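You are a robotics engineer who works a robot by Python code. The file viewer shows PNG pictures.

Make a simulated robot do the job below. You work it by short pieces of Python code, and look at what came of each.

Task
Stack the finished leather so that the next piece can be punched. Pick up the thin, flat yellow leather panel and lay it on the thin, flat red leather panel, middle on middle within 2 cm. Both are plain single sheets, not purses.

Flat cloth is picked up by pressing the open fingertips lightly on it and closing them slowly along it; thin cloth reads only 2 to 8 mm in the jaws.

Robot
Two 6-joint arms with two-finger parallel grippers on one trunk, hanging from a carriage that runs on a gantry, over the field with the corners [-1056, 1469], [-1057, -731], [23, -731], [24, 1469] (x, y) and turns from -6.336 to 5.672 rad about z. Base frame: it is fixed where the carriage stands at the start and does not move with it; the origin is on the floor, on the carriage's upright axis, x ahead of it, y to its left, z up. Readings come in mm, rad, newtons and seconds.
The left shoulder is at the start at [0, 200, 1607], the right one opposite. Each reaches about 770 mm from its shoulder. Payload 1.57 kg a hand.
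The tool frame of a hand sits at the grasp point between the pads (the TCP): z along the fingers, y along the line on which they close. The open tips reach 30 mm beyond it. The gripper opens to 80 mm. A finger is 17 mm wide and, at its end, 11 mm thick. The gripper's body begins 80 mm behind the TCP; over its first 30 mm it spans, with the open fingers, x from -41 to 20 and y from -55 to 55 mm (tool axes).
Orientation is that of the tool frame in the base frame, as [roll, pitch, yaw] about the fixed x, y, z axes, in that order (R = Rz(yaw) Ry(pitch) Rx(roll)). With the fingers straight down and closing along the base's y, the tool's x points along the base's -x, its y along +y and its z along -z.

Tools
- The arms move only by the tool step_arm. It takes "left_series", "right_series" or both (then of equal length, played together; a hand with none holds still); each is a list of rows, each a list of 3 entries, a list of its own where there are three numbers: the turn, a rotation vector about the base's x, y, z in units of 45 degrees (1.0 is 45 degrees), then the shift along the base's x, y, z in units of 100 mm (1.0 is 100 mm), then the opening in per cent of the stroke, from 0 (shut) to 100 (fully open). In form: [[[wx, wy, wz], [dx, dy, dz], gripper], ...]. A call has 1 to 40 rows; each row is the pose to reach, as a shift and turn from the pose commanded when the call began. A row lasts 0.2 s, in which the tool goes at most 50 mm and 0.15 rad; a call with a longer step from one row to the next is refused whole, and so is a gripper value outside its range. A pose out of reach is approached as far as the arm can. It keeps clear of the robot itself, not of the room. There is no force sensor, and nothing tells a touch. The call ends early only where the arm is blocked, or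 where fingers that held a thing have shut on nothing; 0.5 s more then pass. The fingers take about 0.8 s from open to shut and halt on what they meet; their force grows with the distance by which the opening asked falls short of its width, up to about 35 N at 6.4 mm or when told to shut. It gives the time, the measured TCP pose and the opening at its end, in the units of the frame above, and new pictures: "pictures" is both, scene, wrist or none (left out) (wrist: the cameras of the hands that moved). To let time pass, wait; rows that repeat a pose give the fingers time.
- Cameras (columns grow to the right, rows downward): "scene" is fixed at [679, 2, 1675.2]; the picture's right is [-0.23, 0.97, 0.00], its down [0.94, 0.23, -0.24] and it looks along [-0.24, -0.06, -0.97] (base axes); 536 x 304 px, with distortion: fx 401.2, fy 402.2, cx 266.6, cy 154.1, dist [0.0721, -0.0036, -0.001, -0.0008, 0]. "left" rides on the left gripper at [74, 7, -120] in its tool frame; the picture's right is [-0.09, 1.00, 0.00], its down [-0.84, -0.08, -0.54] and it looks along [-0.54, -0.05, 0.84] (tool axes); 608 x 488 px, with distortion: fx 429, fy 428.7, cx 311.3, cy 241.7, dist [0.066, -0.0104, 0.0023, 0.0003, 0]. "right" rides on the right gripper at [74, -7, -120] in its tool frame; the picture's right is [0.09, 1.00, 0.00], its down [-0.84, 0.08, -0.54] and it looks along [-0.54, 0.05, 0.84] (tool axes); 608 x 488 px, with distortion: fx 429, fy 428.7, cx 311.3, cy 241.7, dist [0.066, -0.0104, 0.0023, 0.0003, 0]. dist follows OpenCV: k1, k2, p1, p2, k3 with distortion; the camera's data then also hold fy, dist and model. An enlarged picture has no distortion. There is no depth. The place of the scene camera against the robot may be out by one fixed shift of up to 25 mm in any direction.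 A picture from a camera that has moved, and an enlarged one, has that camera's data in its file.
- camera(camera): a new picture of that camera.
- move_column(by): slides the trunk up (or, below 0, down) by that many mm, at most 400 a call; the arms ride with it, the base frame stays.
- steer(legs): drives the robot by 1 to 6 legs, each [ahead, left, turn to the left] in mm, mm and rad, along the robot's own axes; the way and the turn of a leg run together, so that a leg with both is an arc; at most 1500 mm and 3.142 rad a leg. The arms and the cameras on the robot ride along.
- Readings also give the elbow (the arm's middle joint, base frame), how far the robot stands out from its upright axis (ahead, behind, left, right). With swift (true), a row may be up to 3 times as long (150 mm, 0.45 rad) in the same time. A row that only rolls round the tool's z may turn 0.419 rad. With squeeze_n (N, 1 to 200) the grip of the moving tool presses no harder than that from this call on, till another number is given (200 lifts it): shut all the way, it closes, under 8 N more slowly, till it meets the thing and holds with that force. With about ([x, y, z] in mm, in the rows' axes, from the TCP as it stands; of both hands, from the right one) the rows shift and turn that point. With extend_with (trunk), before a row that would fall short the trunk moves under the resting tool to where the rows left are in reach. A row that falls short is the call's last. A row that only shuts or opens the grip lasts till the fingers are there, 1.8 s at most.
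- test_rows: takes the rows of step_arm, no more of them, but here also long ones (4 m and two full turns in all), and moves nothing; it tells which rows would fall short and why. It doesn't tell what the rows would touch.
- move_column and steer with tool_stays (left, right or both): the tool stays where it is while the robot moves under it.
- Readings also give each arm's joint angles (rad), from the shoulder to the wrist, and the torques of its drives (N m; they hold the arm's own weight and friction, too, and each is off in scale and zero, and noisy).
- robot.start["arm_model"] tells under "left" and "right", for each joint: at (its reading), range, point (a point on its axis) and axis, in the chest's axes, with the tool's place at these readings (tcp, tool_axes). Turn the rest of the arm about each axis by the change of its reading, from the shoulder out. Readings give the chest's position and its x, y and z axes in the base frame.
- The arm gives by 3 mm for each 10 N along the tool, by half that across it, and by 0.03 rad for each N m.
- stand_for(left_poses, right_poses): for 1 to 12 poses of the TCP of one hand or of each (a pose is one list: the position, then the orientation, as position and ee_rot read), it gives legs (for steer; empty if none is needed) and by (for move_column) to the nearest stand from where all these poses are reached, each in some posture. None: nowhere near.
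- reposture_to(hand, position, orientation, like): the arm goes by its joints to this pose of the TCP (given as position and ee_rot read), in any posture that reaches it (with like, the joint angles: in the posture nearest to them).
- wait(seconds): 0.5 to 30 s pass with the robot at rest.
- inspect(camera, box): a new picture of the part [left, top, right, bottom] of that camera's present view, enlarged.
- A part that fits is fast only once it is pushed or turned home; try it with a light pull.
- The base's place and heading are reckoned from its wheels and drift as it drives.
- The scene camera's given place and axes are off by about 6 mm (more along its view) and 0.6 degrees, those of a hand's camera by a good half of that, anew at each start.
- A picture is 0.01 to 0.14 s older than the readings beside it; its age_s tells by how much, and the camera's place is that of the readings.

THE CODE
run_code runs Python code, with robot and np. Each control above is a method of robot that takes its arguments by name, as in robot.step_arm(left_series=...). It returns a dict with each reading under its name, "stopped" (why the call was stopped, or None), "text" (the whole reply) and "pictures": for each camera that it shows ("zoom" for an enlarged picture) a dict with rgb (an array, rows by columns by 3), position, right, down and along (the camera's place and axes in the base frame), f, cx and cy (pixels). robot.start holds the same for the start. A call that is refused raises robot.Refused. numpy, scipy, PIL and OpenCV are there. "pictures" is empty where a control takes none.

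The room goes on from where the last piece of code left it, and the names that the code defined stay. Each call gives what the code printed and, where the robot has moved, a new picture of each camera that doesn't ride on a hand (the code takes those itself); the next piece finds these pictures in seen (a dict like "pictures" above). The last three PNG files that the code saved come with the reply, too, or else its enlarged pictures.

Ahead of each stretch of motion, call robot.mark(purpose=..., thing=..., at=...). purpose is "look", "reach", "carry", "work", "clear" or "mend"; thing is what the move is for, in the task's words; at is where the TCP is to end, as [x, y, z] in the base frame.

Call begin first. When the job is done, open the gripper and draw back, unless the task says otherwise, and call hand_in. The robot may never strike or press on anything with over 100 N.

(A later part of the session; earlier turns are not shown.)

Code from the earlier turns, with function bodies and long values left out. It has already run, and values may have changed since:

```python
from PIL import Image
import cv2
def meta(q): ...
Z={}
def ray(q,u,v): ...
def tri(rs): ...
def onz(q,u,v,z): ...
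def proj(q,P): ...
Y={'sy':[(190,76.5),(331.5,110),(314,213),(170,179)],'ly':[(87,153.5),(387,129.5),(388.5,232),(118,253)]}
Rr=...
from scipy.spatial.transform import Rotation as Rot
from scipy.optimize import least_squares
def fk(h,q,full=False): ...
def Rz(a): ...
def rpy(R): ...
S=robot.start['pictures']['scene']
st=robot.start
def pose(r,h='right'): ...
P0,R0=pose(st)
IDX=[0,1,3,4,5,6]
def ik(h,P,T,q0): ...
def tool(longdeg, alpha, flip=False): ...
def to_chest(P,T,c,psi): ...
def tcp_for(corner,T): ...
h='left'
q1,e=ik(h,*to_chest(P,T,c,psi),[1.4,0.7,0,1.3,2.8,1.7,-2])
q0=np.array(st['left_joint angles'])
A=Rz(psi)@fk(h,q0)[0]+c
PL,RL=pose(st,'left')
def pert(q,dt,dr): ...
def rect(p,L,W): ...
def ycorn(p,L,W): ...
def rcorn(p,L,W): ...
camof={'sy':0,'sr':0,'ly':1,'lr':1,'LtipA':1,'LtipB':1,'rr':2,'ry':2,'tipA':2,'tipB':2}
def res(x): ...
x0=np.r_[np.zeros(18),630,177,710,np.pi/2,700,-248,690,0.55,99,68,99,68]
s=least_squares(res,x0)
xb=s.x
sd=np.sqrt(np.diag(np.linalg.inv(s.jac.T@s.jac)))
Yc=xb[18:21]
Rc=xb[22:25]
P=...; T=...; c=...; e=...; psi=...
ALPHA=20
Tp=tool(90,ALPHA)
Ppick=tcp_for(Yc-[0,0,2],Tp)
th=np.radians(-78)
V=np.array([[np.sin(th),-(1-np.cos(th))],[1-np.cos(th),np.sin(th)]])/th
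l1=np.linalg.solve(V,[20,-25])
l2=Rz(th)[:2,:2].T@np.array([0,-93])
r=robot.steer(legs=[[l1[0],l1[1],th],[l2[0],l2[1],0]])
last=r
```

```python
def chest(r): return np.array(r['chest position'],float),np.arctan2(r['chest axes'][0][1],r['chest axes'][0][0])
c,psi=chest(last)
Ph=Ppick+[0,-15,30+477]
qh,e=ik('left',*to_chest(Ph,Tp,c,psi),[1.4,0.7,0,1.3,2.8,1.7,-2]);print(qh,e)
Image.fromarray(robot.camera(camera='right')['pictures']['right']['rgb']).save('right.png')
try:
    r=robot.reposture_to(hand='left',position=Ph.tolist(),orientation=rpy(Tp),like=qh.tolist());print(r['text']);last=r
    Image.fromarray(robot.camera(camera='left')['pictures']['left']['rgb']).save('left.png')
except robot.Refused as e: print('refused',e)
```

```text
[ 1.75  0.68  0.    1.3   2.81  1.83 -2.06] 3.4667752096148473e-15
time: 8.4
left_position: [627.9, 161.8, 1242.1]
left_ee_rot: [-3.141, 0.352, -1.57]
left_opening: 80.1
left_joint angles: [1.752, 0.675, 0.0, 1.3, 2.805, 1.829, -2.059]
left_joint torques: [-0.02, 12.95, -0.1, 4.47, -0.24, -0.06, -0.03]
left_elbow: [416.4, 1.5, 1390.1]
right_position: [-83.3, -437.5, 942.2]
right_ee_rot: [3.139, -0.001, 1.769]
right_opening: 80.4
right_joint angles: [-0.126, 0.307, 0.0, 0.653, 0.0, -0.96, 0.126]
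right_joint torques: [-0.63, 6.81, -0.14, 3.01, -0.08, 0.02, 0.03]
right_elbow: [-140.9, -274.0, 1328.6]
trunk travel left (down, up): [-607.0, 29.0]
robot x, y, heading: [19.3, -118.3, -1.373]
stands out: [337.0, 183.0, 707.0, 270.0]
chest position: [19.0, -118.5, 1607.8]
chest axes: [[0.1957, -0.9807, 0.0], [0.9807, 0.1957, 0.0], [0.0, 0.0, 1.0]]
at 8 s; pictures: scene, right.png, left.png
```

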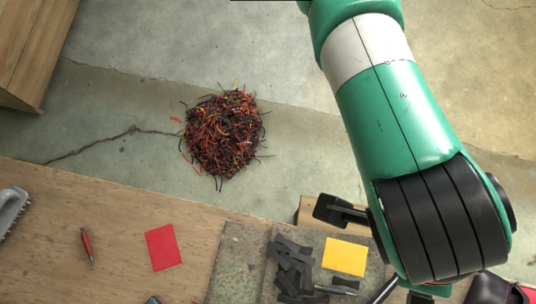

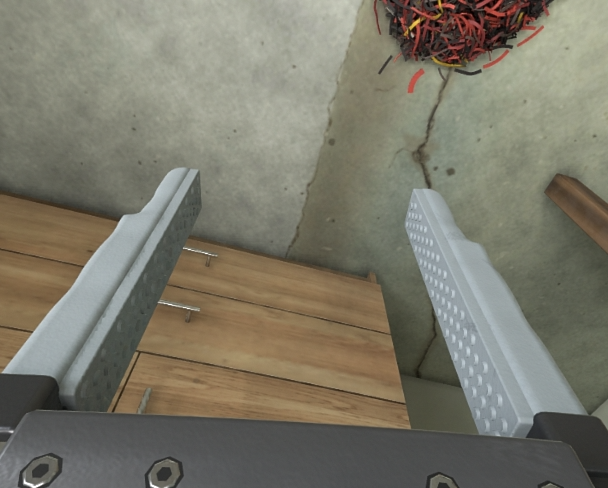

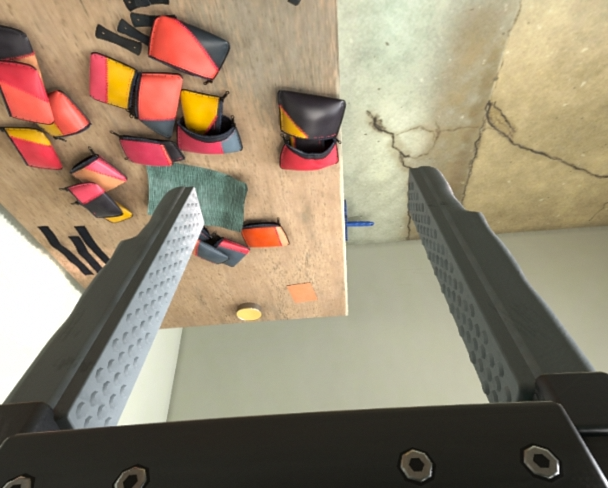

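```python
r=robot.move_column(by=-400);print(r['text']);last=r
V1=robot.camera(camera='left')['pictures']['left'];S1=r
Image.fromarray(V1['rgb']).save('left.png');print(meta(V1))
```

```text
time: 13.9
left_position: [626.6, 162.3, 843.8]
left_ee_rot: [-3.141, 0.352, -1.569]
left_opening: 80.1
left_joint angles: [1.752, 0.675, 0.0, 1.302, 2.805, 1.829, -2.059]
left_joint torques: [0.05, 12.04, -0.08, 3.93, -0.24, -0.22, 0.04]
left_elbow: [415.2, 0.6, 993.7]
right_position: [-83.1, -438.3, 542.1]
right_ee_rot: [3.139, -0.001, 1.769]
right_opening: 80.4
right_joint angles: [-0.126, 0.305, 0.0, 0.654, 0.0, -0.96, 0.126]
right_joint torques: [-0.42, 7.97, -0.05, 2.47, -0.02, 0.1, 0.01]
right_elbow: [-138.1, -273.9, 928.8]
trunk travel left (down, up): [-207.0, 429.0]
robot x, y, heading: [19.3, -118.3, -1.373]
stands out: [336.0, 183.0, 707.0, 270.0]
chest position: [18.1, -117.7, 1207.6]
chest axes: [[0.1958, -0.9807, 0.0], [0.9807, 0.1958, 0.0], [0.0, 0.0, 1.0]]
{'position': array([621.4,  52.7, 931.5]), 'right': array([-1.  ,  0.09,  0.03]), 'down': array([0.08, 0.6 , 0.8 ]), 'along': array([ 0.05,  0.8 , -0.6 ]), 'f': 429.0, 'cx': 311.3, 'cy': 241.7, 'fy': 428.7, 'dist': array([ 0.07, -0.01,  0.  ,  0.  ,  0.  ]), 'model': 'radial', 'age_s': 0.049}
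at 14 s; pictures: scene, left.png
```

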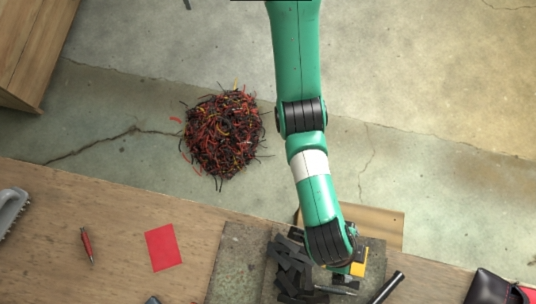

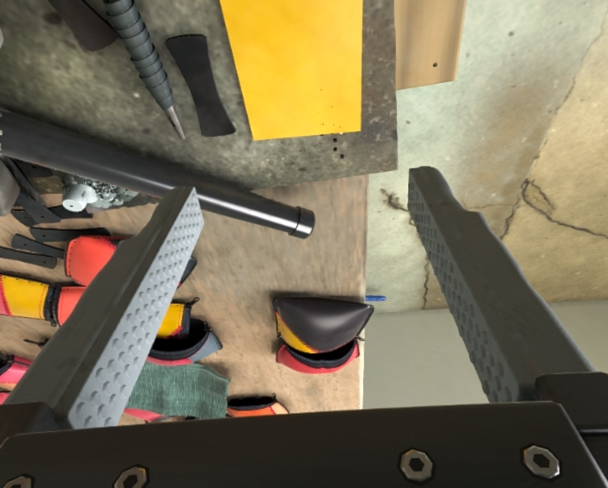

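```python
Z['v1']=robot.inspect(camera='left',box=[190,0,390,160])['pictures']['zoom']
Image.fromarray(Z['v1']['rgb']).save('v1.png')
def ymask(q):
    a=q['rgb'].astype(float)
    return (a[...,0]-a[...,2]>105)&(a[...,1]>130)
def quad(m,n=4):
    cs,_=cv2.findContours(m.astype(np.uint8),cv2.RETR_EXTERNAL,cv2.CHAIN_APPROX_NONE)
    cn=max(cs,key=cv2.contourArea)
    for eps in np.linspace(2,40,40):
        ap=cv2.approxPolyDP(cn,eps,True)[:,0].astype(float)
        if len(ap)<=n:break
    pts=cn[:,0].astype(float);L=[];cen=pts.mean(0)
    for i in range(len(ap)):
        a,b=ap[i],ap[(i+1)%len(ap)];d=(b-a)/np.linalg.norm(b-a);nn=np.array([-d[1],d[0]])
        t=(pts-a)@d/np.linalg.norm(b-a);sel=(abs((pts-a)@nn)<4)&(t>.08)&(t<.92)
        vx,vy,x,y=cv2.fitLine(pts[sel].astype(np.float32),cv2.DIST_HUBER,0,.01,.01).ravel()
        nn=np.array([-vy,vx]);nn*=np.sign(nn@(np.array([x,y])-cen));L.append((nn,nn@[x,y]+.5))
    return np.array([np.linalg.solve([L[i-1][0],L[i][0]],[L[i-1][1],L[i][1]]) for i in range(len(L))])
Q1=quad(ymask(Z['v1']));print(Q1)
E=xb[:18].reshape(3,6)
dtT=RL.T@E[1,:3];drT=RL.T@E[1,3:]
P1,R1=pose(S1,'left')
print(R1.T@(V1['position']-P1))
qc=pert(Z['v1'],R1@dtT,R1@drT)
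for z in (702,706.6,711):
    print(z,[onz(qc,*uv,z)[:2].round(1) for uv in Q1])
```

```text
[[ 91.46  -0.5 ]
 [192.02 421.44]
 [518.27 392.74]
 [521.43  -0.5 ]]
[  72.63    5.33 -120.11]
702 [array([663.4, 146.2]), array([663.4, 233.3]), array([593. , 233.4]), array([593.1, 153.2])]
706.6 [array([662.4, 144.3]), array([662.5, 229.6]), array([593.5, 229.8]), array([593.6, 151.1])]
711 [array([661.6, 142.5]), array([661.6, 226.1]), array([594. , 226.3]), array([594. , 149.2])]
at 14 s; pictures: v1.png
```

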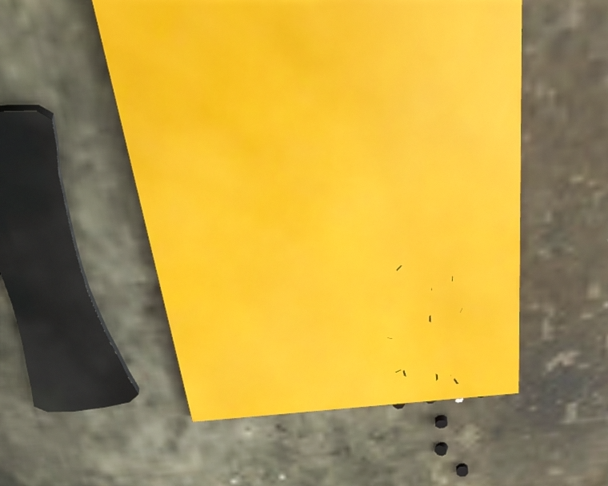

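```python
r=robot.move_column(by=-77);print(r['text']);last=r;S2=r
V2=robot.camera(camera='left')['pictures']['left']
Image.fromarray(V2['rgb']).save('left.png')
Z['v2']=robot.inspect(camera='left',box=[140,0,450,248])['pictures']['zoom']
Image.fromarray(Z['v2']['rgb']).save('v2.png')
P2,R2=pose(S2,'left');print(R2.T@(V2['position']-P2),V2['position'])
```

```text
time: 15.4
left_position: [628.0, 162.3, 766.9]
left_ee_rot: [-3.141, 0.352, -1.569]
left_opening: 80.1
left_joint angles: [1.752, 0.677, 0.0, 1.302, 2.805, 1.831, -2.059]
left_joint torques: [-0.35, 12.35, -0.03, 4.03, -0.29, -0.22, 0.07]
left_elbow: [413.8, -0.4, 913.1]
right_position: [-82.6, -437.7, 464.7]
right_ee_rot: [3.139, -0.001, 1.769]
right_opening: 80.4
right_joint angles: [-0.126, 0.304, 0.0, 0.663, 0.0, -0.965, 0.126]
right_joint torques: [-0.41, 7.87, -0.12, 2.44, -0.01, 0.09, -0.01]
right_elbow: [-135.4, -272.3, 851.4]
trunk travel left (down, up): [-130.0, 506.0]
robot x, y, heading: [19.3, -118.3, -1.373]
stands out: [337.0, 183.0, 707.0, 270.0]
chest position: [20.2, -119.1, 1131.8]
chest axes: [[0.1958, -0.9807, 0.0001], [0.9807, 0.1958, 0.0001], [-0.0001, 0.0001, 1.0]]
[  74.34    7.13 -121.27] [621.   50.7 855.1]
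at 15 s; pictures: scene, left.png, v2.png
```

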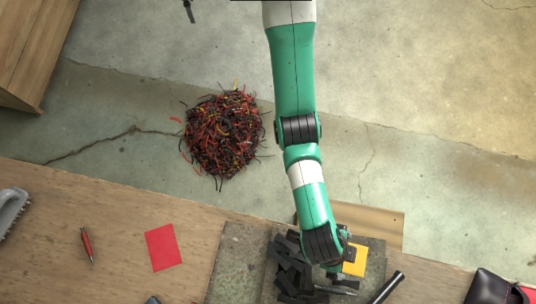

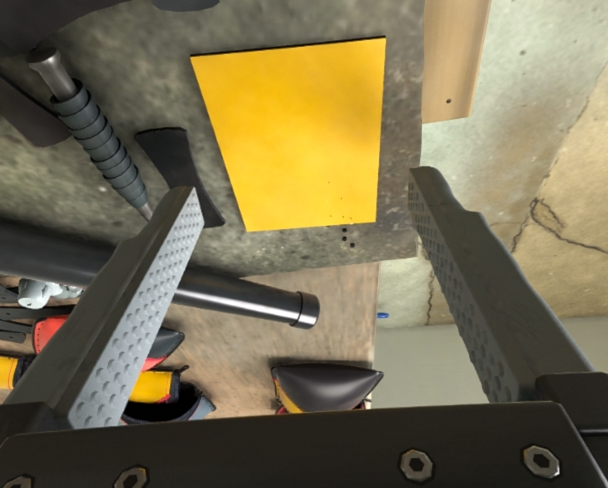

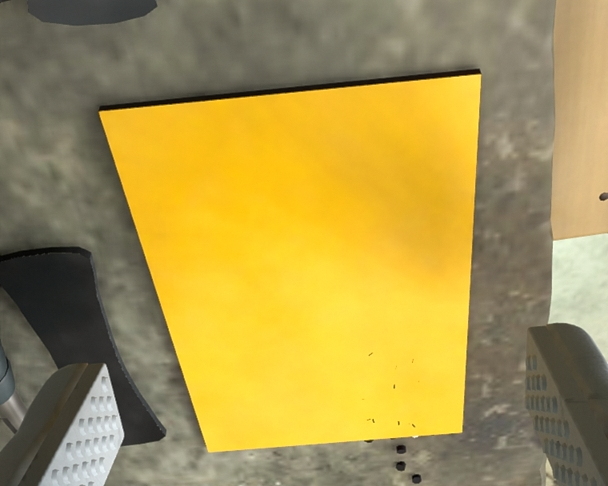

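```python
Q2=quad(ymask(Z['v2']));print(Q2)
Rn=np.array([RL.T@Z['LtipA'][k] for k in ('right','down','along')]).T
print(Rn.T.round(4).tolist(),np.array([R2.T@V2[k] for k in ('right','down','along')]).round(4).tolist())
def handcam(q,P,R,m):
    o={k:v for k,v in q.items() if k!='rgb'}
    o['position']=P+R@(np.array([74,7,-120.])+m[:3])
    A=R@Rot.from_rotvec(m[3:6]).as_matrix()@Rn
    o['right'],o['down'],o['along']=A.T
    return o
def order(Q):
    s=Q[np.argsort(Q[:,1])];t=s[:2][np.argsort(s[:2,0])];b=s[2:][np.argsort(s[2:,0])]
    return np.array([t[1],b[1],b[0],t[0]])
O1,O2=order(Q1),order(Q2)
Pa=np.array([627.5,162.1,766.2])
def res2(x):
    m=x[:6];yc=ycorn(x[6:10],x[10],x[11]);r=[]
    c2=handcam(Z['v2'],Pa,R2,m);c1=handcam(Z['v1'],Pa+[0,0,77]+x[12:15],R2,m)
    for i in range(4): r+=list((proj(c2,yc[i])-O2[i])/.5)
    for i in (1,2): r+=list((proj(c1,yc[i])-O1[i])/.5)
    for i,j in ((0,1),(3,2)):
        a,b=proj(c1,yc[i]),proj(c1,yc[j]);d=(b-a)/np.linalg.norm(b-a);r.append(((O1[i]-a)@[-d[1],d[0]])/.5)
    for k,s,xx,uv in [('LtipA',-1,8.5,(414,111)),('LtipB',1,8.5,(177,108)),('LtipA',-1,-8.5,(471,337))]:
        r+=list((proj(handcam(Z[k],np.zeros(3),np.eye(3),m),[xx,s*x[15],30])-uv)/6)
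    r+=list(m[:3]/2.2)+list(m[3:]/.004)+list(x[12:15]/.3)+[(x[15]-40.5)/.5]
    return np.array(r)
s=least_squares(res2,np.r_[np.zeros(6),628,180,705,np.pi/2,100,70,0,0,0,40.5]);x2=s.x
np.set_printoptions(precision=3)
print(2*s.cost,x2,np.sqrt(np.diag(np.linalg.inv(s.jac.T@s.jac))),sep='\n')
M=x2[:6];c2=handcam(Z['v2'],Pa,R2,M)
for uv in [(92,252),(97,295),(108,335),(120,362),(140,398),(166,432)]: print('strip',onz(c2,*uv,x2[8]-2).round(1))
print('slab edge',onz(c2,553,300,x2[8]-2))
col=Z['v2']['rgb'][80:98,290];print(col.tolist())
p=onz(c2,290,93,x2[8]);print(proj(c2,p-[0,0,2]))
```

```text
[[480.95  73.66]
 [ 98.02 111.13]
 [207.57 452.03]
 [462.   432.27]]
[[-0.0959, 0.9954, 0.0012], [-0.8361, -0.0799, -0.5428], [-0.5403, -0.053, 0.8399]] [[-0.0922, 0.9957, -0.0006], [-0.8373, -0.078, -0.5413], [-0.5389, -0.0494, 0.8409]]
10.977640889328649
[  0.225   3.27    0.047  -0.003   0.007  -0.002 628.329 180.768 704.709   1.567 100.241  69.959  -0.128  -0.128  -0.     40.608]
[0.781 0.559 1.382 0.002 0.003 0.003 0.272 1.36  1.392 0.004 0.702 0.379 0.15  0.241 0.3   0.37 ]
strip [674.8 162.7 702.7]
strip [677.4 174.4 702.7]
strip [678.5 186.7 702.7]
strip [678.3 195.8 702.7]
strip [676.9 209.1 702.7]
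strip [673.6 223.3 702.7]
slab edge [573.367 187.918 702.709]
[[100, 98, 83], [99, 97, 82], [96, 95, 81], [87, 85, 73], [85, 82, 71], [85, 84, 72], [87, 85, 74], [42, 40, 31], [18, 14, 7], [24, 18, 12], [24, 16, 3], [32, 15, 0], [133, 102, 24], [250, 203, 80], [248, 193, 45], [248, 190, 34], [250, 191, 34], [250, 190, 34]]
[290.05   87.375]
at 15 s; pictures: none, as the robot has not moved
```

```python
def ease(n): 
    t=np.arange(1,n+1)/n;return t*t*(3-2*t)
def line(d,n,g,w=(0,0,0)): return [[(np.array(w)*s/(np.pi/4)).tolist(),(np.array(d)*s/100).tolist(),g] for s in ease(n)]
CMD=Pa.copy()
d=np.array([0.6,14.5,-27]);CMD+=d
robot.mark(purpose='reach',thing='yellow leather panel',at=[628.1,176.6,733])
r=robot.step_arm(left_series=line(d,5,95),pictures='wrist');print(r['text']);last=r;S3=r
Image.fromarray(r['pictures']['left']['rgb']).save('left.png')
Z['v3']=robot.inspect(camera='left',box=[130,40,460,304])['pictures']['zoom']
Image.fromarray(Z['v3']['rgb']).save('v3.png')
def rel(q,R):
    O=order(quad(ymask(q)));cq=handcam(q,np.zeros(3),R,M)
    s=least_squares(lambda p:np.ravel([proj(cq,a)-b for a,b in zip(ycorn(p,100.1,70),O)]),[0,0,-30,np.pi/2])
    return s.x,s.fun
print(rel(Z['v3'],pose(r,'left')[1]),CMD)
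```

```text
time: 16.9
left_position: [627.5, 176.4, 738.1]
left_ee_rot: [3.141, 0.352, -1.569]
left_opening: 76.0
left_joint angles: [1.78, 0.679, 0.0, 1.178, 2.817, 1.707, -2.046]
left_joint torques: [-0.09, 12.05, -0.1, 4.63, -0.3, -0.22, 0.0]
left_elbow: [411.1, 3.2, 913.6]
right_position: [-82.6, -437.7, 464.5]
right_ee_rot: [3.139, -0.001, 1.769]
right_opening: 80.4
right_joint angles: [-0.126, 0.305, 0.0, 0.658, 0.0, -0.963, 0.126]
right_joint torques: [-0.55, 7.36, -0.13, 2.56, -0.03, 0.05, 0.01]
right_elbow: [-139.3, -270.9, 850.6]
left joints allow a turn about the tool's z of: [0.873, -5.061]
trunk travel left (down, up): [-130.0, 506.0]
robot x, y, heading: [19.3, -118.3, -1.373]
stands out: [337.0, 196.0, 709.0, 270.0]
chest position: [20.1, -119.0, 1131.8]
chest axes: [[0.1958, -0.9807, 0.0], [0.9807, 0.1958, 0.0], [0.0, 0.0, 1.0]]
(array([  4.218,  17.232, -65.487,   1.578]), array([-56.058, -16.945,  35.801, 117.614,   6.222, -61.195,  29.102, -21.409])) [628.1 176.6 739.2]
at 17 s; pictures: scene, left.png, v3.png
```

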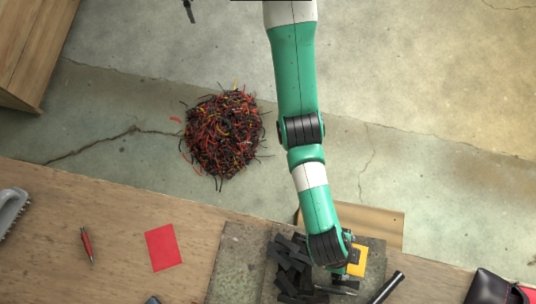

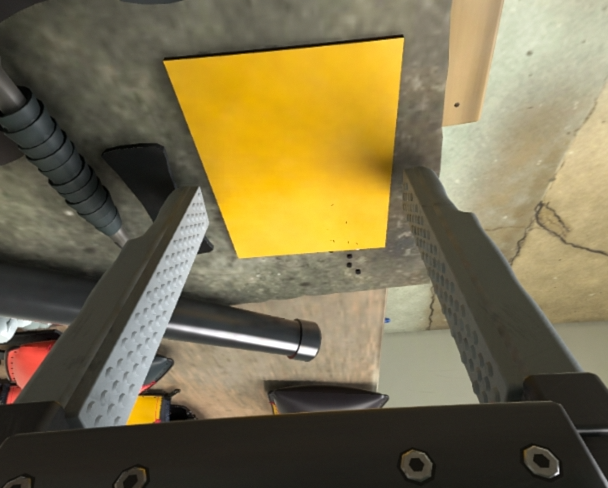

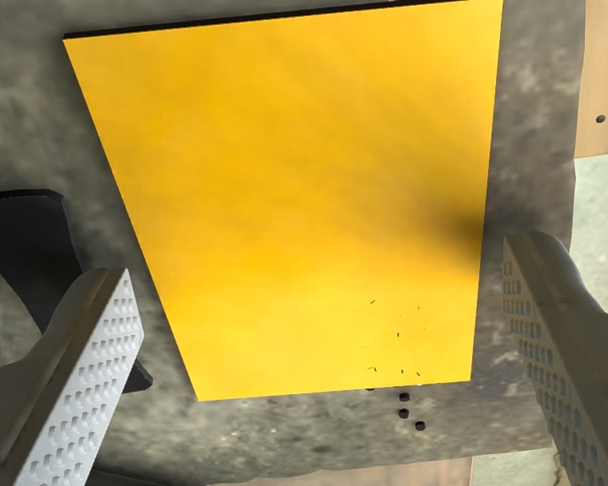

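```python
def ymask(q):
    hsv=cv2.cvtColor(q['rgb'],cv2.COLOR_RGB2HSV).astype(int);a=q['rgb'].astype(int)
    return (hsv[...,0]>=17)&(hsv[...,0]<=32)&(hsv[...,1]>135)&(a[...,0]-a[...,2]>75)
BOX=[120,20,470,300]
Z['v3']=robot.inspect(camera='left',box=BOX)['pictures']['zoom']
Image.fromarray(Z['v3']['rgb']).save('v3.png')
R3=pose(S3,'left')[1]
print(order(quad(ymask(Z['v3']))))
print(rel(Z['v2'],R2),rel(Z['v3'],R3))
for s_ in (-1,1): print(R3@[8.5,s_*38,30])
```

```text
[[492.536  29.292]
 [460.893 393.766]
 [202.711 412.087]
 [ 74.497  70.288]]
(array([  0.814,  18.161, -60.981,   1.567]), array([ 0.296,  0.099, -0.691, -0.441,  0.615,  0.472, -0.245, -0.118])) (array([  0.209,   3.804, -33.23 ,   1.567]), array([ 0.43 ,  0.317, -0.61 , -0.754,  0.621,  0.372, -0.442, -0.084]))
[ 37.978   2.44  -31.112]
[-38.022   2.288 -31.07 ]
at 17 s; pictures: v3.png
```

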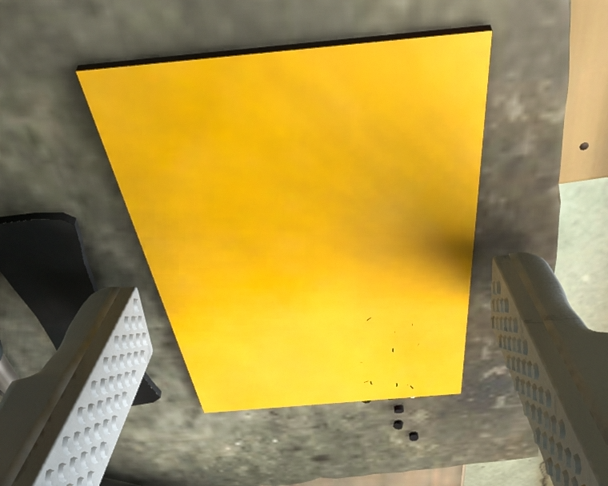

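```python
d=np.array([0,0,-5.4]);CMD+=d
r=robot.step_arm(left_series=line(d,2,95),pictures='wrist');print(r['text']);last=r;S4=r
Z['v4']=robot.inspect(camera='left',box=BOX)['pictures']['zoom']
Image.fromarray(Z['v4']['rgb']).save('v4.png')
print(rel(Z['v4'],R3),rel(Z['v4'],pose(r,'left')[1]))
def pnp(q):
    O=order(quad(ymask(q)));cq=handcam(q,np.zeros(3),R3,M)
    base=np.array(ycorn([0,0,0,np.pi/2],100.1,70))
    s=least_squares(lambda p:np.ravel([proj(cq,p[:3]+Rot.from_rotvec(p[3:]).apply(a))-b for a,b in zip(base,O)]),[0,0,-30,0,0,0])
    return s.x,np.abs(s.fun).max()
print(pnp(Z['v3']),pnp(Z['v4']))
```

```text
time: 17.6
left_position: [628.0, 176.3, 736.3]
left_ee_rot: [-3.139, 0.353, -1.57]
left_opening: 75.9
left_joint angles: [1.78, 0.674, 0.0, 1.176, 2.819, 1.696, -2.042]
left_joint torques: [-0.32, 10.26, 0.03, 3.31, 0.18, -0.49, 0.03]
left_elbow: [410.5, 5.6, 914.6]
right_position: [-82.8, -437.6, 464.5]
right_ee_rot: [3.139, -0.001, 1.769]
right_opening: 80.4
right_joint angles: [-0.126, 0.305, 0.0, 0.658, 0.0, -0.962, 0.126]
right_joint torques: [-0.34, 7.83, -0.22, 2.37, -0.01, 0.11, 0.01]
right_elbow: [-140.6, -274.4, 852.3]
left joints allow a turn about the tool's z of: [0.873, -5.061]
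trunk travel left (down, up): [-130.0, 506.0]
robot x, y, heading: [19.3, -118.3, -1.373]
stands out: [336.0, 196.0, 709.0, 270.0]
chest position: [20.0, -119.0, 1132.0]
chest axes: [[0.1958, -0.9806, 0.0], [0.9806, 0.1958, 0.0], [0.0, 0.0, 1.0]]
(array([ -0.033,   3.702, -30.714,   1.565]), array([ 0.399, -0.039, -0.875, -1.236,  0.323,  1.234, -0.064,  0.053])) (array([  0.067,   3.693, -30.67 ,   1.564]), array([ 0.422,  0.223, -0.688, -1.102,  0.462,  0.842, -0.288, -0.059]))
(array([  0.22 ,   3.862, -33.288,   0.002,   0.002,  -0.004]), np.float64(0.7637473476451646)) (array([ -0.02 ,   3.691, -30.699,   0.   ,   0.008,  -0.004]), np.float64(0.7476436995381732))
at 18 s; pictures: scene, v4.png
```

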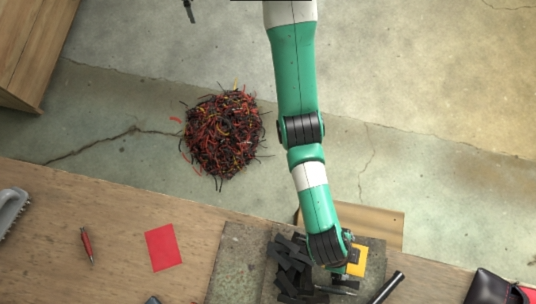

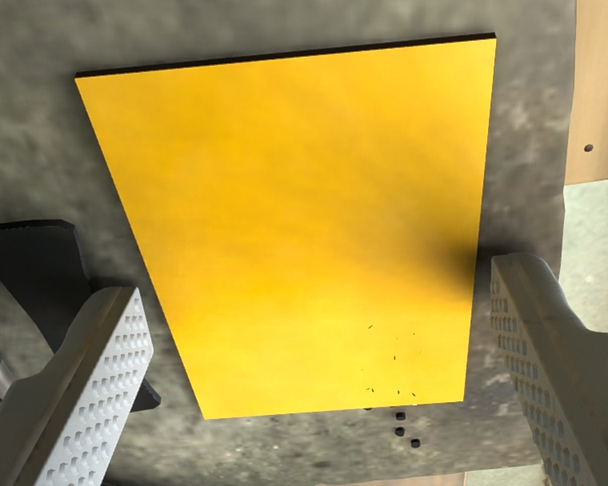

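```python
for name,b in [('a4',[135,150,236,231]),('b4',[360,125,461,206])]:
    Z[name]=robot.inspect(camera='left',box=b)['pictures']['zoom']
    im=(255*(Z[name]['rgb']/255.)**0.6).astype(np.uint8)
    Image.fromarray(im).save(name+'.png')
c,psi=chest(S4)
def jac_pt(q,off):
    J=[]
    for i in IDX:
        dq=np.array(q,float);dq[i]+=1e-5
        p0,t0=fk('left',q);p1,t1=fk('left',dq)
        J.append(Rz(psi)@((p1+t1@off)-(p0+t0@off))/1e-5/1000)
    return np.array(J)
q4=S4['left_joint angles']
for y in (-45,0,45): print(y,-jac_pt(q4,np.array([8.5,y,30]))[:,2]*6)
print((np.array(S4['left_joint torques'])-np.mean([s['left_joint torques'] for s in (S1,S2,S3)],0))[IDX])
for s in (S2,S3,S4):
    p,t=fk('left',s['left_joint angles']);print(Rz(psi)@p,(Rz(psi)@t)[:,1])
```

```text
-45 [-0.    -3.144 -1.853  0.318  0.448 -0.093]
0 [-0.    -2.896 -1.605  0.42   0.222 -0.   ]
45 [-0.    -2.648 -1.357  0.523 -0.004  0.093]
[-0.19  -1.887 -0.887  0.457 -0.27  -0.007]
[ 608.813  280.559 -363.782] [-1.    -0.002  0.   ]
[ 609.851  294.675 -391.66 ] [-1.    -0.     0.001]
[ 610.125  294.444 -394.346] [-1.    -0.    -0.004]
at 21 s; pictures: a4.png, b4.png
```

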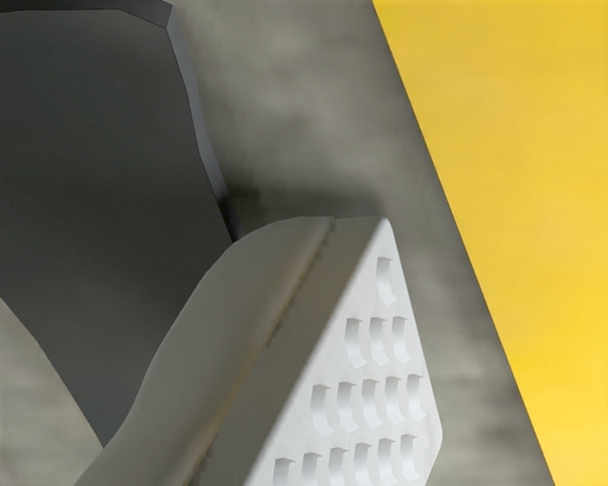

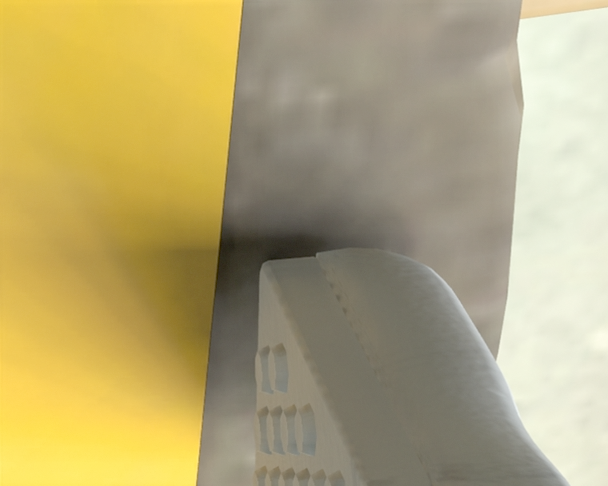

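```python
r=robot.step_arm(left_series=[[[0,0,0],[0,0,0],80]],squeeze_n=10,pictures='wrist');print(r['text']);last=r;S5=r
Z['v5']=robot.inspect(camera='left',box=BOX)['pictures']['zoom']
Image.fromarray(Z['v5']['rgb']).save('v5.png')
print(pnp(Z['v5']))
for name,b in [('a5',[135,150,236,231]),('b5',[360,125,461,206])]:
    Z[name]=robot.inspect(camera='left',box=b)['pictures']['zoom']
    im=(255*(Z[name]['rgb']/255.)**0.6).astype(np.uint8)
    Image.fromarray(im).save(name+'.png')
```

```text
time: 21.7
left_position: [630.3, 177.8, 735.8]
left_ee_rot: [-3.126, 0.351, -1.566]
left_opening: 69.6
left_joint angles: [1.784, 0.672, 0.0, 1.178, 2.822, 1.688, -2.042]
left_joint torques: [0.75, 10.02, 0.02, 2.37, -0.38, 0.33, -0.06]
left_elbow: [412.0, 6.0, 913.9]
right_position: [-82.7, -439.8, 464.7]
right_ee_rot: [3.139, -0.001, 1.769]
right_opening: 80.4
right_joint angles: [-0.126, 0.305, 0.0, 0.658, 0.0, -0.962, 0.126]
right_joint torques: [-0.29, 7.58, -0.17, 2.5, 0.0, 0.04, -0.01]
right_elbow: [-138.5, -272.2, 850.6]
left joints allow a turn about the tool's z of: [0.873, -5.061]
trunk travel left (down, up): [-130.0, 506.0]
robot x, y, heading: [19.3, -118.3, -1.373]
stands out: [337.0, 196.0, 708.0, 270.0]
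chest position: [20.7, -119.2, 1131.8]
chest axes: [[0.1957, -0.9807, 0.0002], [0.9807, 0.1957, 0.0005], [-0.0005, 0.0001, 1.0]]
(array([  0.071,   3.417, -30.516,   0.001,   0.016,  -0.002]), np.float64(0.8354740969971317))
at 22 s; pictures: scene, v5.png, a5.png, b5.png
```

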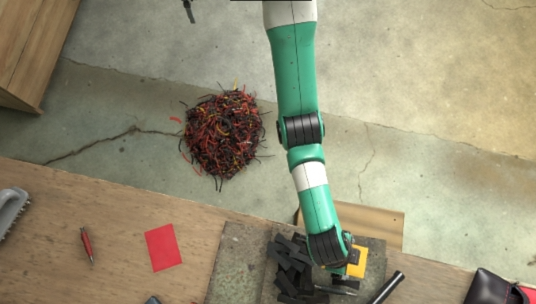

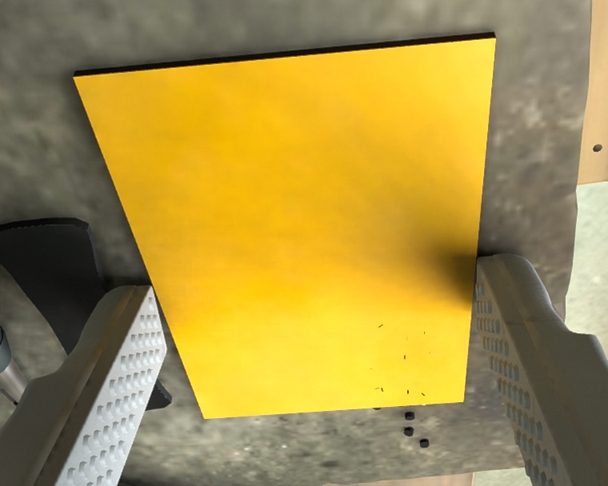

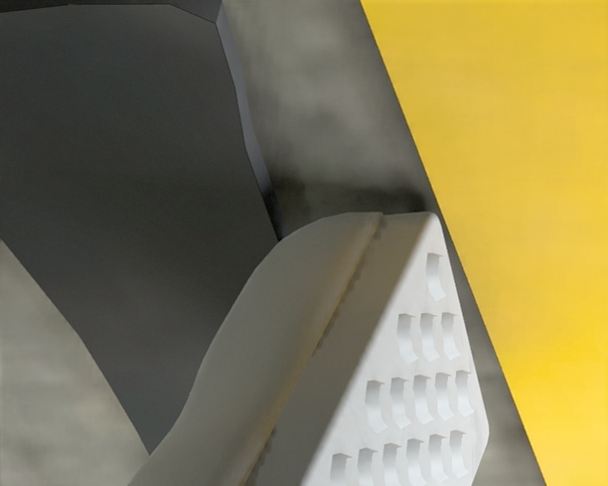

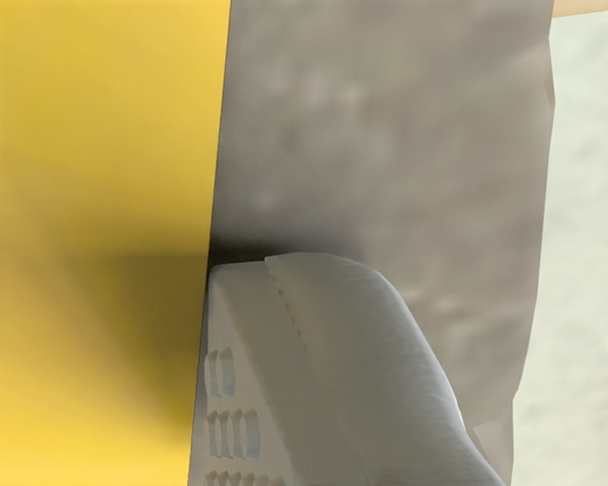

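```python
def row(d,g,w=(0,0,0)): return [(np.array(w,float)/(np.pi/4)).tolist(),(np.array(d,float)/100).tolist(),g]
robot.mark(purpose='mend',thing='yellow leather panel',at=(CMD+[-6,0,-1.5]).tolist())
rows=[row([-1,0,3.5],80),row([-6,0,2.2],80),row([-6,0,2.2],93),row([-6,0,-1.5],93)]
CMD+=[-6,0,-1.5]
r=robot.step_arm(left_series=rows,pictures='wrist');print(r['text']);last=r;S6=r
Z['v6']=robot.inspect(camera='left',box=BOX)['pictures']['zoom']
Image.fromarray(Z['v6']['rgb']).save('v6.png')
print(pnp(Z['v6']),CMD)
```

```text
time: 23.1
left_position: [623.1, 177.3, 735.1]
left_ee_rot: [3.142, 0.351, -1.573]
left_opening: 74.3
left_joint angles: [1.787, 0.654, 0.0, 1.21, 2.82, 1.71, -2.054]
left_joint torques: [-0.49, 10.0, -0.09, 2.76, 0.22, -0.51, 0.07]
left_elbow: [406.3, 7.7, 908.5]
right_position: [-83.0, -438.5, 466.2]
right_ee_rot: [3.139, -0.001, 1.769]
right_opening: 80.4
right_joint angles: [-0.126, 0.305, 0.0, 0.656, 0.0, -0.962, 0.126]
right_joint torques: [-0.46, 7.86, -0.13, 2.49, -0.03, 0.08, 0.0]
right_elbow: [-138.1, -274.3, 852.5]
left joints allow a turn about the tool's z of: [0.873, -5.061]
trunk travel left (down, up): [-130.0, 506.0]
robot x, y, heading: [19.3, -118.3, -1.373]
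stands out: [336.0, 198.0, 703.0, 270.0]
chest position: [20.2, -119.0, 1132.0]
chest axes: [[0.1958, -0.9807, 0.0], [0.9807, 0.1958, 0.0001], [-0.0001, -0.0001, 1.0]]
(array([  0.827,   3.55 , -29.814,   0.003,   0.003,  -0.003]), np.float64(0.6521974241772739)) [622.1 176.6 732.3]
at 23 s; pictures: scene, v6.png
```

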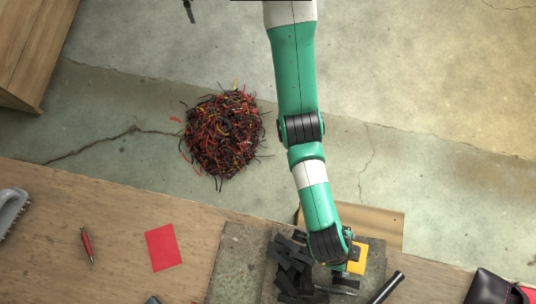

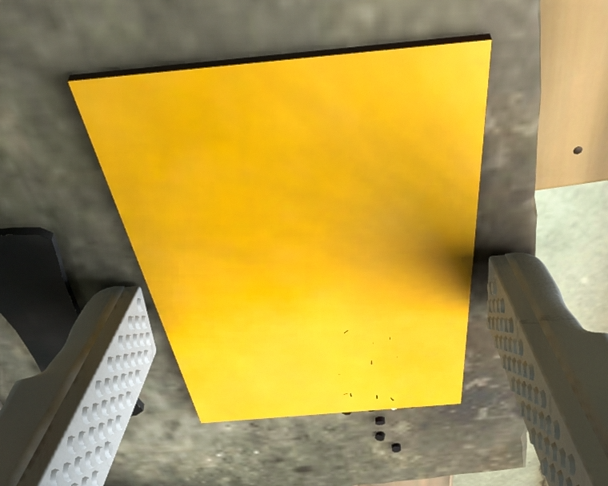

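```python
robot.mark(purpose='reach',thing='yellow leather panel',at=[622.5,177,735])
r=robot.step_arm(left_series=[row([0,0,0],80)],squeeze_n=10,pictures='wrist');print(r['text']);last=r;S7=r
Z['v7']=robot.inspect(camera='left',box=BOX)['pictures']['zoom']
Image.fromarray(Z['v7']['rgb']).save('v7.png')
print(pnp(Z['v7']))
# red, relative to the yellow as measured close up (sizes 100 x 70)
def res3(x): return np.r_[res(x),(x[26]-100)/.15,(x[27]-70)/.15]
s=least_squares(res3,xb);xc=s.x;print(xc[18:],2*s.cost)
Yloc=np.array([628.3,180.6,705.2])
Red=xc[22:25]-xc[18:21]+Yloc;print('red',Red,np.degrees(xc[25]))
```

```text
time: 24.1
left_position: [624.1, 176.9, 735.5]
left_ee_rot: [3.141, 0.35, -1.573]
left_opening: 69.6
left_joint angles: [1.785, 0.654, 0.0, 1.208, 2.817, 1.71, -2.053]
left_joint torques: [-0.32, 9.3, -0.02, 2.43, 0.14, -0.12, 0.05]
left_elbow: [410.0, 4.6, 910.2]
right_position: [-82.6, -438.3, 466.1]
right_ee_rot: [3.139, -0.001, 1.769]
right_opening: 80.4
right_joint angles: [-0.126, 0.305, 0.0, 0.658, 0.0, -0.962, 0.126]
right_joint torques: [-0.4, 7.27, -0.16, 2.76, -0.04, 0.02, -0.01]
right_elbow: [-137.8, -276.3, 851.9]
left joints allow a turn about the tool's z of: [0.873, -5.061]
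trunk travel left (down, up): [-130.0, 506.0]
robot x, y, heading: [19.3, -118.3, -1.373]
stands out: [336.0, 197.0, 701.0, 270.0]
chest position: [20.5, -118.9, 1131.8]
chest axes: [[0.1958, -0.9807, -0.0001], [0.9807, 0.1958, 0.0004], [-0.0004, -0.0001, 1.0]]
(array([  0.021,   3.565, -29.839,   0.001,   0.003,  -0.002]), np.float64(0.6681054269007234))
[ 630.469  180.794  704.737    1.571  709.455 -250.023  680.241    0.549   99.949   70.028  100.178   69.715] 19.814565492957207
red [ 707.285 -250.217  680.704] 31.464086809882424
at 24 s; pictures: scene, v7.png
```

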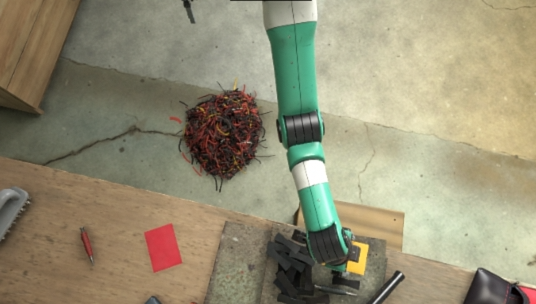

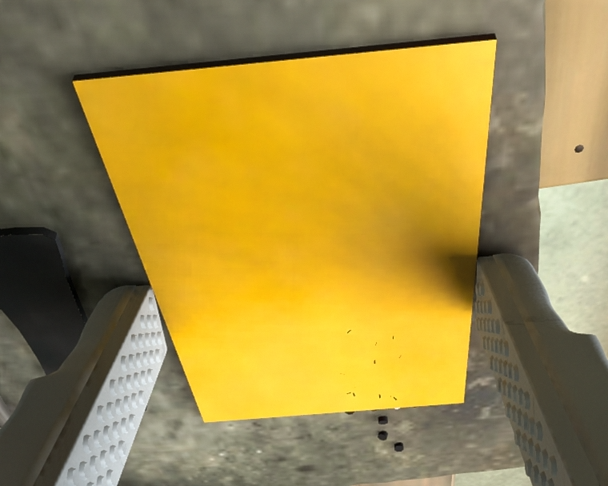

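```python
from scipy.interpolate import PchipInterpolator
yaw=xc[25];dyaw=yaw-np.pi/2
Pplace=Red+[-3.6*np.cos(yaw),-3.6*np.sin(yaw),31.8]
D=Pplace+[0,0,28]-CMD
N=20;t=np.arange(1,N+1)/N
u=np.clip((t-.12)/.88,0,1);sxy=u*u*(3-2*u)
zz=PchipInterpolator([0,.05,.15,.3,.55,.85,1],[0,5,30,50,50,20,D[2]])(t)
carry=[];c,psi=chest(last)
np.set_printoptions(precision=2)
for s_,z in zip(sxy,zz):
    d=np.array([D[0]*s_+22*np.sin(np.pi*s_),D[1]*s_,z]);carry.append(row(d,80,[0,0,dyaw*s_]))
    q,e=ik('left',*to_chest(CMD+d,Rz(dyaw*s_)@Tp,c,psi),[1.4,0.7,0,1.3,2.8,1.7,-2]);print((CMD+d).round(0),q,round(e,3))
print(robot.test_rows(left_series=carry+[row(Pplace+[4,0,-3]-CMD,80,[0,0,dyaw])])['text'])
```

```text
[622. 177. 737.] [ 1.79  0.65  0.    1.23  2.82  1.72 -2.06] 0.0
[622. 177. 749.] [ 1.79  0.66  0.    1.26  2.82  1.76 -2.07] 0.0
[623. 175. 762.] [ 1.79  0.67  0.    1.3   2.81  1.81 -2.09] 0.0
[626. 167. 771.] [ 1.77  0.67  0.    1.33  2.81  1.84 -2.1 ] 0.0
[631. 151. 779.] [ 1.73  0.67  0.    1.37  2.81  1.87 -2.12] 0.0
[638. 130. 782.] [ 1.69  0.66  0.    1.4   2.81  1.89 -2.13] 0.0
[647. 104. 782.] [ 1.63  0.65  0.    1.42  2.81  1.9  -2.13] 0.0
[657.  74. 782.] [ 1.56  0.64  0.    1.44  2.81  1.91 -2.14] 0.0
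[667.  41. 782.] [ 1.49  0.64  0.    1.44  2.81  1.91 -2.15] 0.0
[676.   6. 782.] [ 1.41  0.64  0.    1.44  2.81  1.91 -2.15] 0.0
[684. -30. 782.] [ 1.33  0.65  0.    1.42  2.81  1.9  -2.16] 0.0
[690. -67. 781.] [ 1.26  0.66  0.    1.4   2.81  1.88 -2.16] 0.0
[ 695. -103.  776.] [ 1.18  0.67  0.    1.36  2.82  1.85 -2.16] 0.0
[ 699. -137.  771.] [ 1.12  0.68  0.    1.31  2.83  1.81 -2.16] 0.0
[ 701. -168.  764.] [ 1.06  0.7   0.    1.25  2.83  1.76 -2.16] 0.0
[ 702. -196.  758.] [ 1.01  0.71  0.    1.18  2.84  1.71 -2.16] 0.0
[ 703. -219.  752.] [ 0.96  0.74  0.    1.12  2.84  1.67 -2.16] 0.0
[ 704. -237.  748.] [ 0.93  0.76  0.    1.06  2.84  1.63 -2.16] 0.0
[ 704. -248.  744.] [ 0.91  0.77  0.    1.02  2.85  1.6  -2.16] 0.0
[ 704. -252.  741.] [ 0.91  0.77  0.    0.99  2.85  1.58 -2.16] 0.0
every row is in reach
at 25 s; pictures: scene
```

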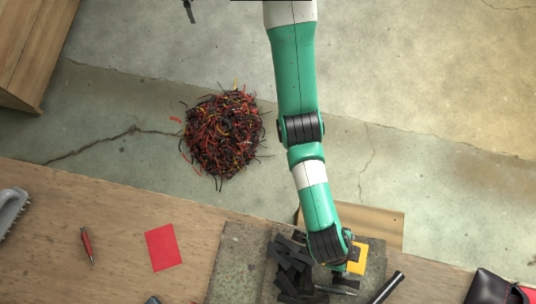

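```python
robot.mark(purpose='carry',thing='yellow leather panel',at=Pplace.tolist())
r=robot.step_arm(left_series=carry,pictures='wrist');print(r['text']);last=r;S8=r
CMD=CMD+D
V8=r['pictures']['left'];Image.fromarray(V8['rgb']).save('left.png')
Z['v8']=robot.inspect(camera='left',box=[120,0,470,280])['pictures']['zoom']
Image.fromarray(Z['v8']['rgb']).save('v8.png')
Z['s8']=robot.inspect(camera='scene',box=[115,210,215,285])['pictures']['zoom']
Image.fromarray(Z['s8']['rgb']).save('s8.png')
np.set_printoptions(precision=3)
print(pnp(Z['v8']),CMD)
```

```text
time: 27.0
left_position: [655.4, 78.1, 782.0]
left_ee_rot: [3.141, 0.347, -1.807]
left_opening: 63.6
left_joint angles: [1.566, 0.649, 0.0, 1.422, 2.806, 1.906, -2.135]
left_joint torques: [-0.67, 12.62, 0.02, 3.93, -0.2, -0.26, 0.06]
left_elbow: [419.6, -37.5, 906.7]
right_position: [-83.1, -438.6, 466.2]
right_ee_rot: [3.139, -0.001, 1.769]
right_opening: 80.4
right_joint angles: [-0.126, 0.304, 0.0, 0.658, 0.0, -0.962, 0.126]
right_joint torques: [-0.15, 7.74, -0.05, 2.55, 0.02, 0.02, -0.04]
right_elbow: [-137.8, -276.3, 851.9]
left joints allow a turn about the tool's z of: [0.873, -5.061]
trunk travel left (down, up): [-130.0, 506.0]
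robot x, y, heading: [19.3, -118.3, -1.373]
stands out: [336.0, 101.0, 710.0, 270.0]
chest position: [20.1, -119.0, 1131.8]
chest axes: [[0.1958, -0.9806, 0.0], [0.9806, 0.1958, 0.0], [0.0, 0.0, 1.0]]
stopped in row 8 (left hand): the held thing left the tool; the commanded pose is now the measured one
(array([ -54.588,  147.88 , -160.04 ,    1.261,    0.818,   -0.514]), np.float64(50.632957499273516)) [ 704.215 -252.096  740.504]
at 27 s; pictures: scene, left.png, v8.png, s8.png
```

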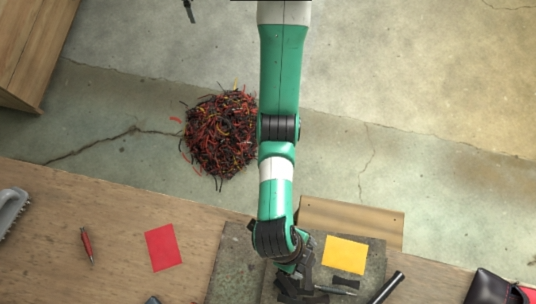

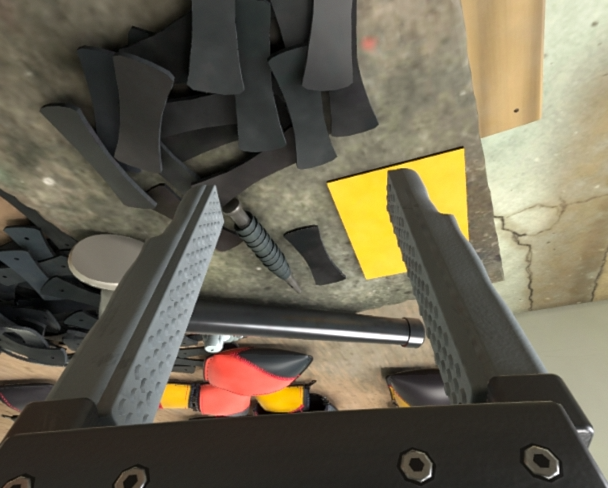

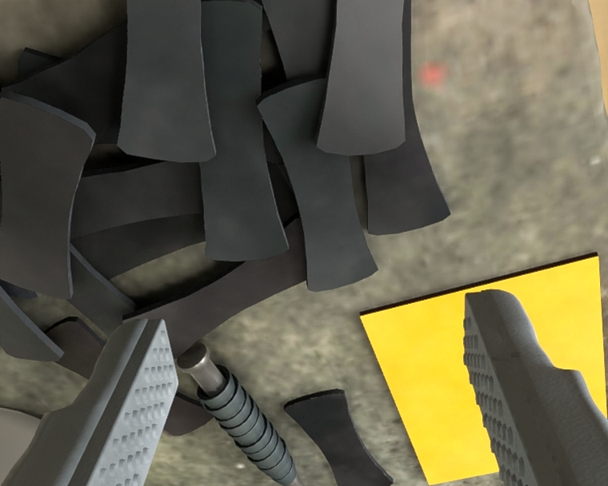

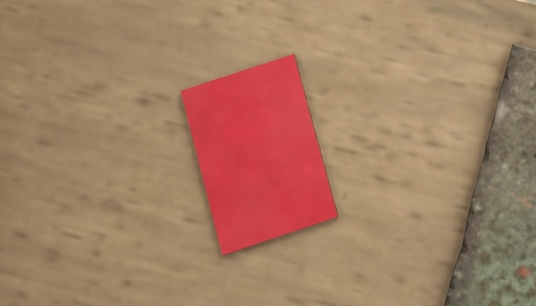

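```python
Z['sy2']=robot.inspect(camera='scene',box=[290,215,410,304])['pictures']['zoom']
Image.fromarray(np.vstack([Z['sy']['rgb'],Z['sy2']['rgb']])).save('sy2.png')
Es=xc[:6]
def scenefit(q,z,mask=ymask):
    Q=quad(mask(q));cq=pert(q,Es[:3],Es[3:])
    P=np.array([onz(cq,*uv,z) for uv in order(Q)])+(Yloc-xc[18:21])
    return P.mean(0),np.degrees(np.arctan2(*(P[0]+P[1]-P[2]-P[3])[[1,0]])),P
def ym2(q):
    a=q['rgb'].astype(float);return (a[...,0]-a[...,2]>125)&(a[...,1]>130)&(a[...,0]>200)
print(scenefit(Z['sy'],704.7,ym2));print(scenefit(Z['sy2'],704.7,ym2))
```

```text
(array([628.285, 180.287, 705.163]), np.float64(89.89586245113226), array([[593.699, 230.064, 705.163],
       [663.051, 229.865, 705.163],
       [662.943, 130.458, 705.163],
       [593.446, 130.761, 705.163]]))
(array([623.653, 179.526, 705.163]), np.float64(89.4322617277824), array([[589.575, 229.536, 705.163],
       [658.714, 228.692, 705.163],
       [657.832, 129.524, 705.163],
       [588.492, 130.35 , 705.163]]))
at 27 s; pictures: sy2.png
```

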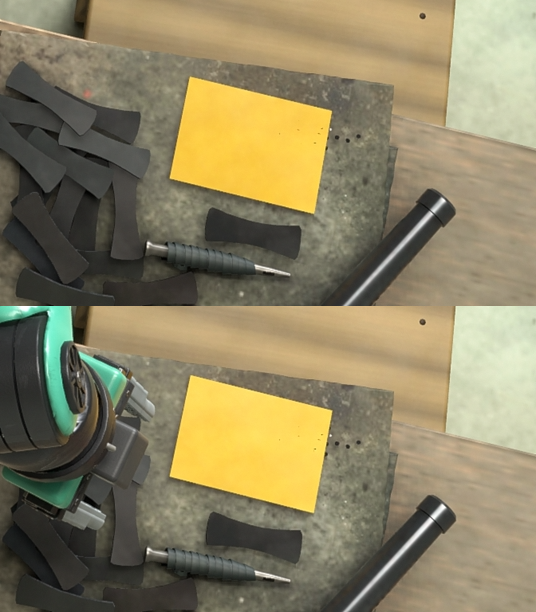

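```python
np.set_printoptions(precision=1)
C1=handcam(V1,Pa+[0,0,77],R2,M);C2=handcam(V2,Pa,R2,M);P8,R8=pose(S8,'left');C8=handcam(V8,P8,R8,M)
for uv in [(398,169),(300,181),(215,193),(395,20)]: print('slab',onz(C1,*uv,703.5))
cs=pert(Z['sy'],Es[:3]+(Yloc-xc[18:21]),Es[3:])
print('cap',tri([ray(C1,304,222),ray(C2,308,310),ray(C8,414,332),ray(cs,436,207)]))
for uv in [(436,207),(390,262),(355,300),(416,203),(327,303)]: print('handle',onz(cs,*uv,720))
for uv in [(394,86),(390,200),(383,240),(397,149),(0,35),(150,160),(140,112)]: print('slab s',onz(cs,*uv,703.5))
for uv in [(226,221),(272,222),(205,300),(261,300)]: print('slabs',onz(pert(S,Es[:3],Es[3:]),*uv,695))
```

```text
slab [566.6 269.2 703.5]
slab [637.5 272.6 703.5]
slab [701.8 277.6 703.5]
slab [576.3 164.  703.5]
cap (array([638.6, 307.2, 714.4]), [0.6, 1.4, 0.8, 1.9])
handle [640.6 305.4 720. ]
handle [682.2 281.1 720. ]
handle [711.  262.5 720. ]
handle [641.2 292.  720. ]
handle [717.  244.9 720. ]
slab s [567.  270.1 703.5]
slab s [642.8 279.5 703.5]
slab s [669.5 279.  703.5]
slab s [608.4 278.8 703.5]
slab s [595.8  -3.5 703.5]
slab s [654.5 115.5 703.5]
slab s [624.7 102.4 703.5]
slabs [ 614.5 -115.7  695. ]
slabs [591.1  -5.4 695. ]
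slabs [ 799.7 -116.6  695. ]
slabs [770.4  10.1 695. ]
at 27 s; pictures: none, as the robot has not moved
```

```python
np.set_printoptions(precision=3)
cq=handcam(Z['v8'],np.zeros(3),R8,M)
obs={0:(598,256),3:(360.5,315.5),2:(428,485)}
s=least_squares(lambda p:np.ravel([proj(cq,ycorn(p,100.1,70)[i])-uv for i,uv in obs.items()]),[-30,100,-77,np.pi/2]);print(s.x,s.fun,P8+s.x[:3])
relY=0.5*s.x[:3]+0.5*(np.array([623.7,179.8,705.2])-P8)
D=relY-[0,3.6,-29.8]+[0,0,-1.8];dy_=(1.562-np.pi)-(-1.807)
print(D,dy_)
N=11;t=np.arange(1,N+1)/N
u=np.clip(t/.73,0,1);sxy=u*u*(3-2*u)
zz=PchipInterpolator([0,.2,.5,.82,1],[0,-5,-38,D[2]+7,D[2]])(t)
rows=[row([D[0]*a,D[1]*a,z],94,[0,0,dy_*a]) for a,z in zip(sxy,zz)]
CMD=P8+D
robot.mark(purpose='mend',thing='yellow leather panel',at=CMD.tolist())
r=robot.step_arm(left_series=rows,pictures='wrist');print(r['text']);last=r;S9=r
def look(name):
    Z[name]=robot.inspect(camera='left',box=BOX)['pictures']['zoom']
    Image.fromarray(Z[name]['rgb']).save(name+'.png');print(name,pnp(Z[name]))
look('v9');print(CMD)
```

```text
[-31.857 102.87  -76.426   1.554] [ 0.366  0.181 -0.409  0.299  0.021 -0.658] [623.543 180.97  705.574]
[-31.779  98.685 -48.613] 0.22740734641020688
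time: 29.9
left_position: [624.4, 176.7, 735.0]
left_ee_rot: [-3.142, 0.346, -1.577]
left_opening: 74.6
left_joint angles: [1.787, 0.66, 0.0, 1.199, 2.824, 1.707, -2.058]
left_joint torques: [-0.51, 9.31, -0.06, 3.03, 0.26, -0.62, 0.07]
left_elbow: [411.7, 4.5, 911.7]
right_position: [-83.1, -438.5, 466.1]
right_ee_rot: [3.139, -0.001, 1.769]
right_opening: 80.4
right_joint angles: [-0.126, 0.305, 0.0, 0.656, 0.0, -0.962, 0.126]
right_joint torques: [-0.39, 7.71, -0.14, 2.59, -0.02, 0.02, 0.0]
right_elbow: [-135.0, -273.6, 851.1]
left joints allow a turn about the tool's z of: [0.873, -5.061]
trunk travel left (down, up): [-130.0, 506.0]
robot x, y, heading: [19.3, -118.3, -1.373]
stands out: [336.0, 197.0, 704.0, 270.0]
chest position: [20.1, -119.0, 1132.0]
chest axes: [[0.1958, -0.9806, 0.0], [0.9806, 0.1958, 0.0001], [-0.0001, 0.0, 1.0]]
v9 (array([ -0.452,   3.186, -29.828,   0.007,   0.003,  -0.004]), np.float64(0.6448669663477347))
[623.621 176.785 733.387]
at 30 s; pictures: scene, v9.png
```

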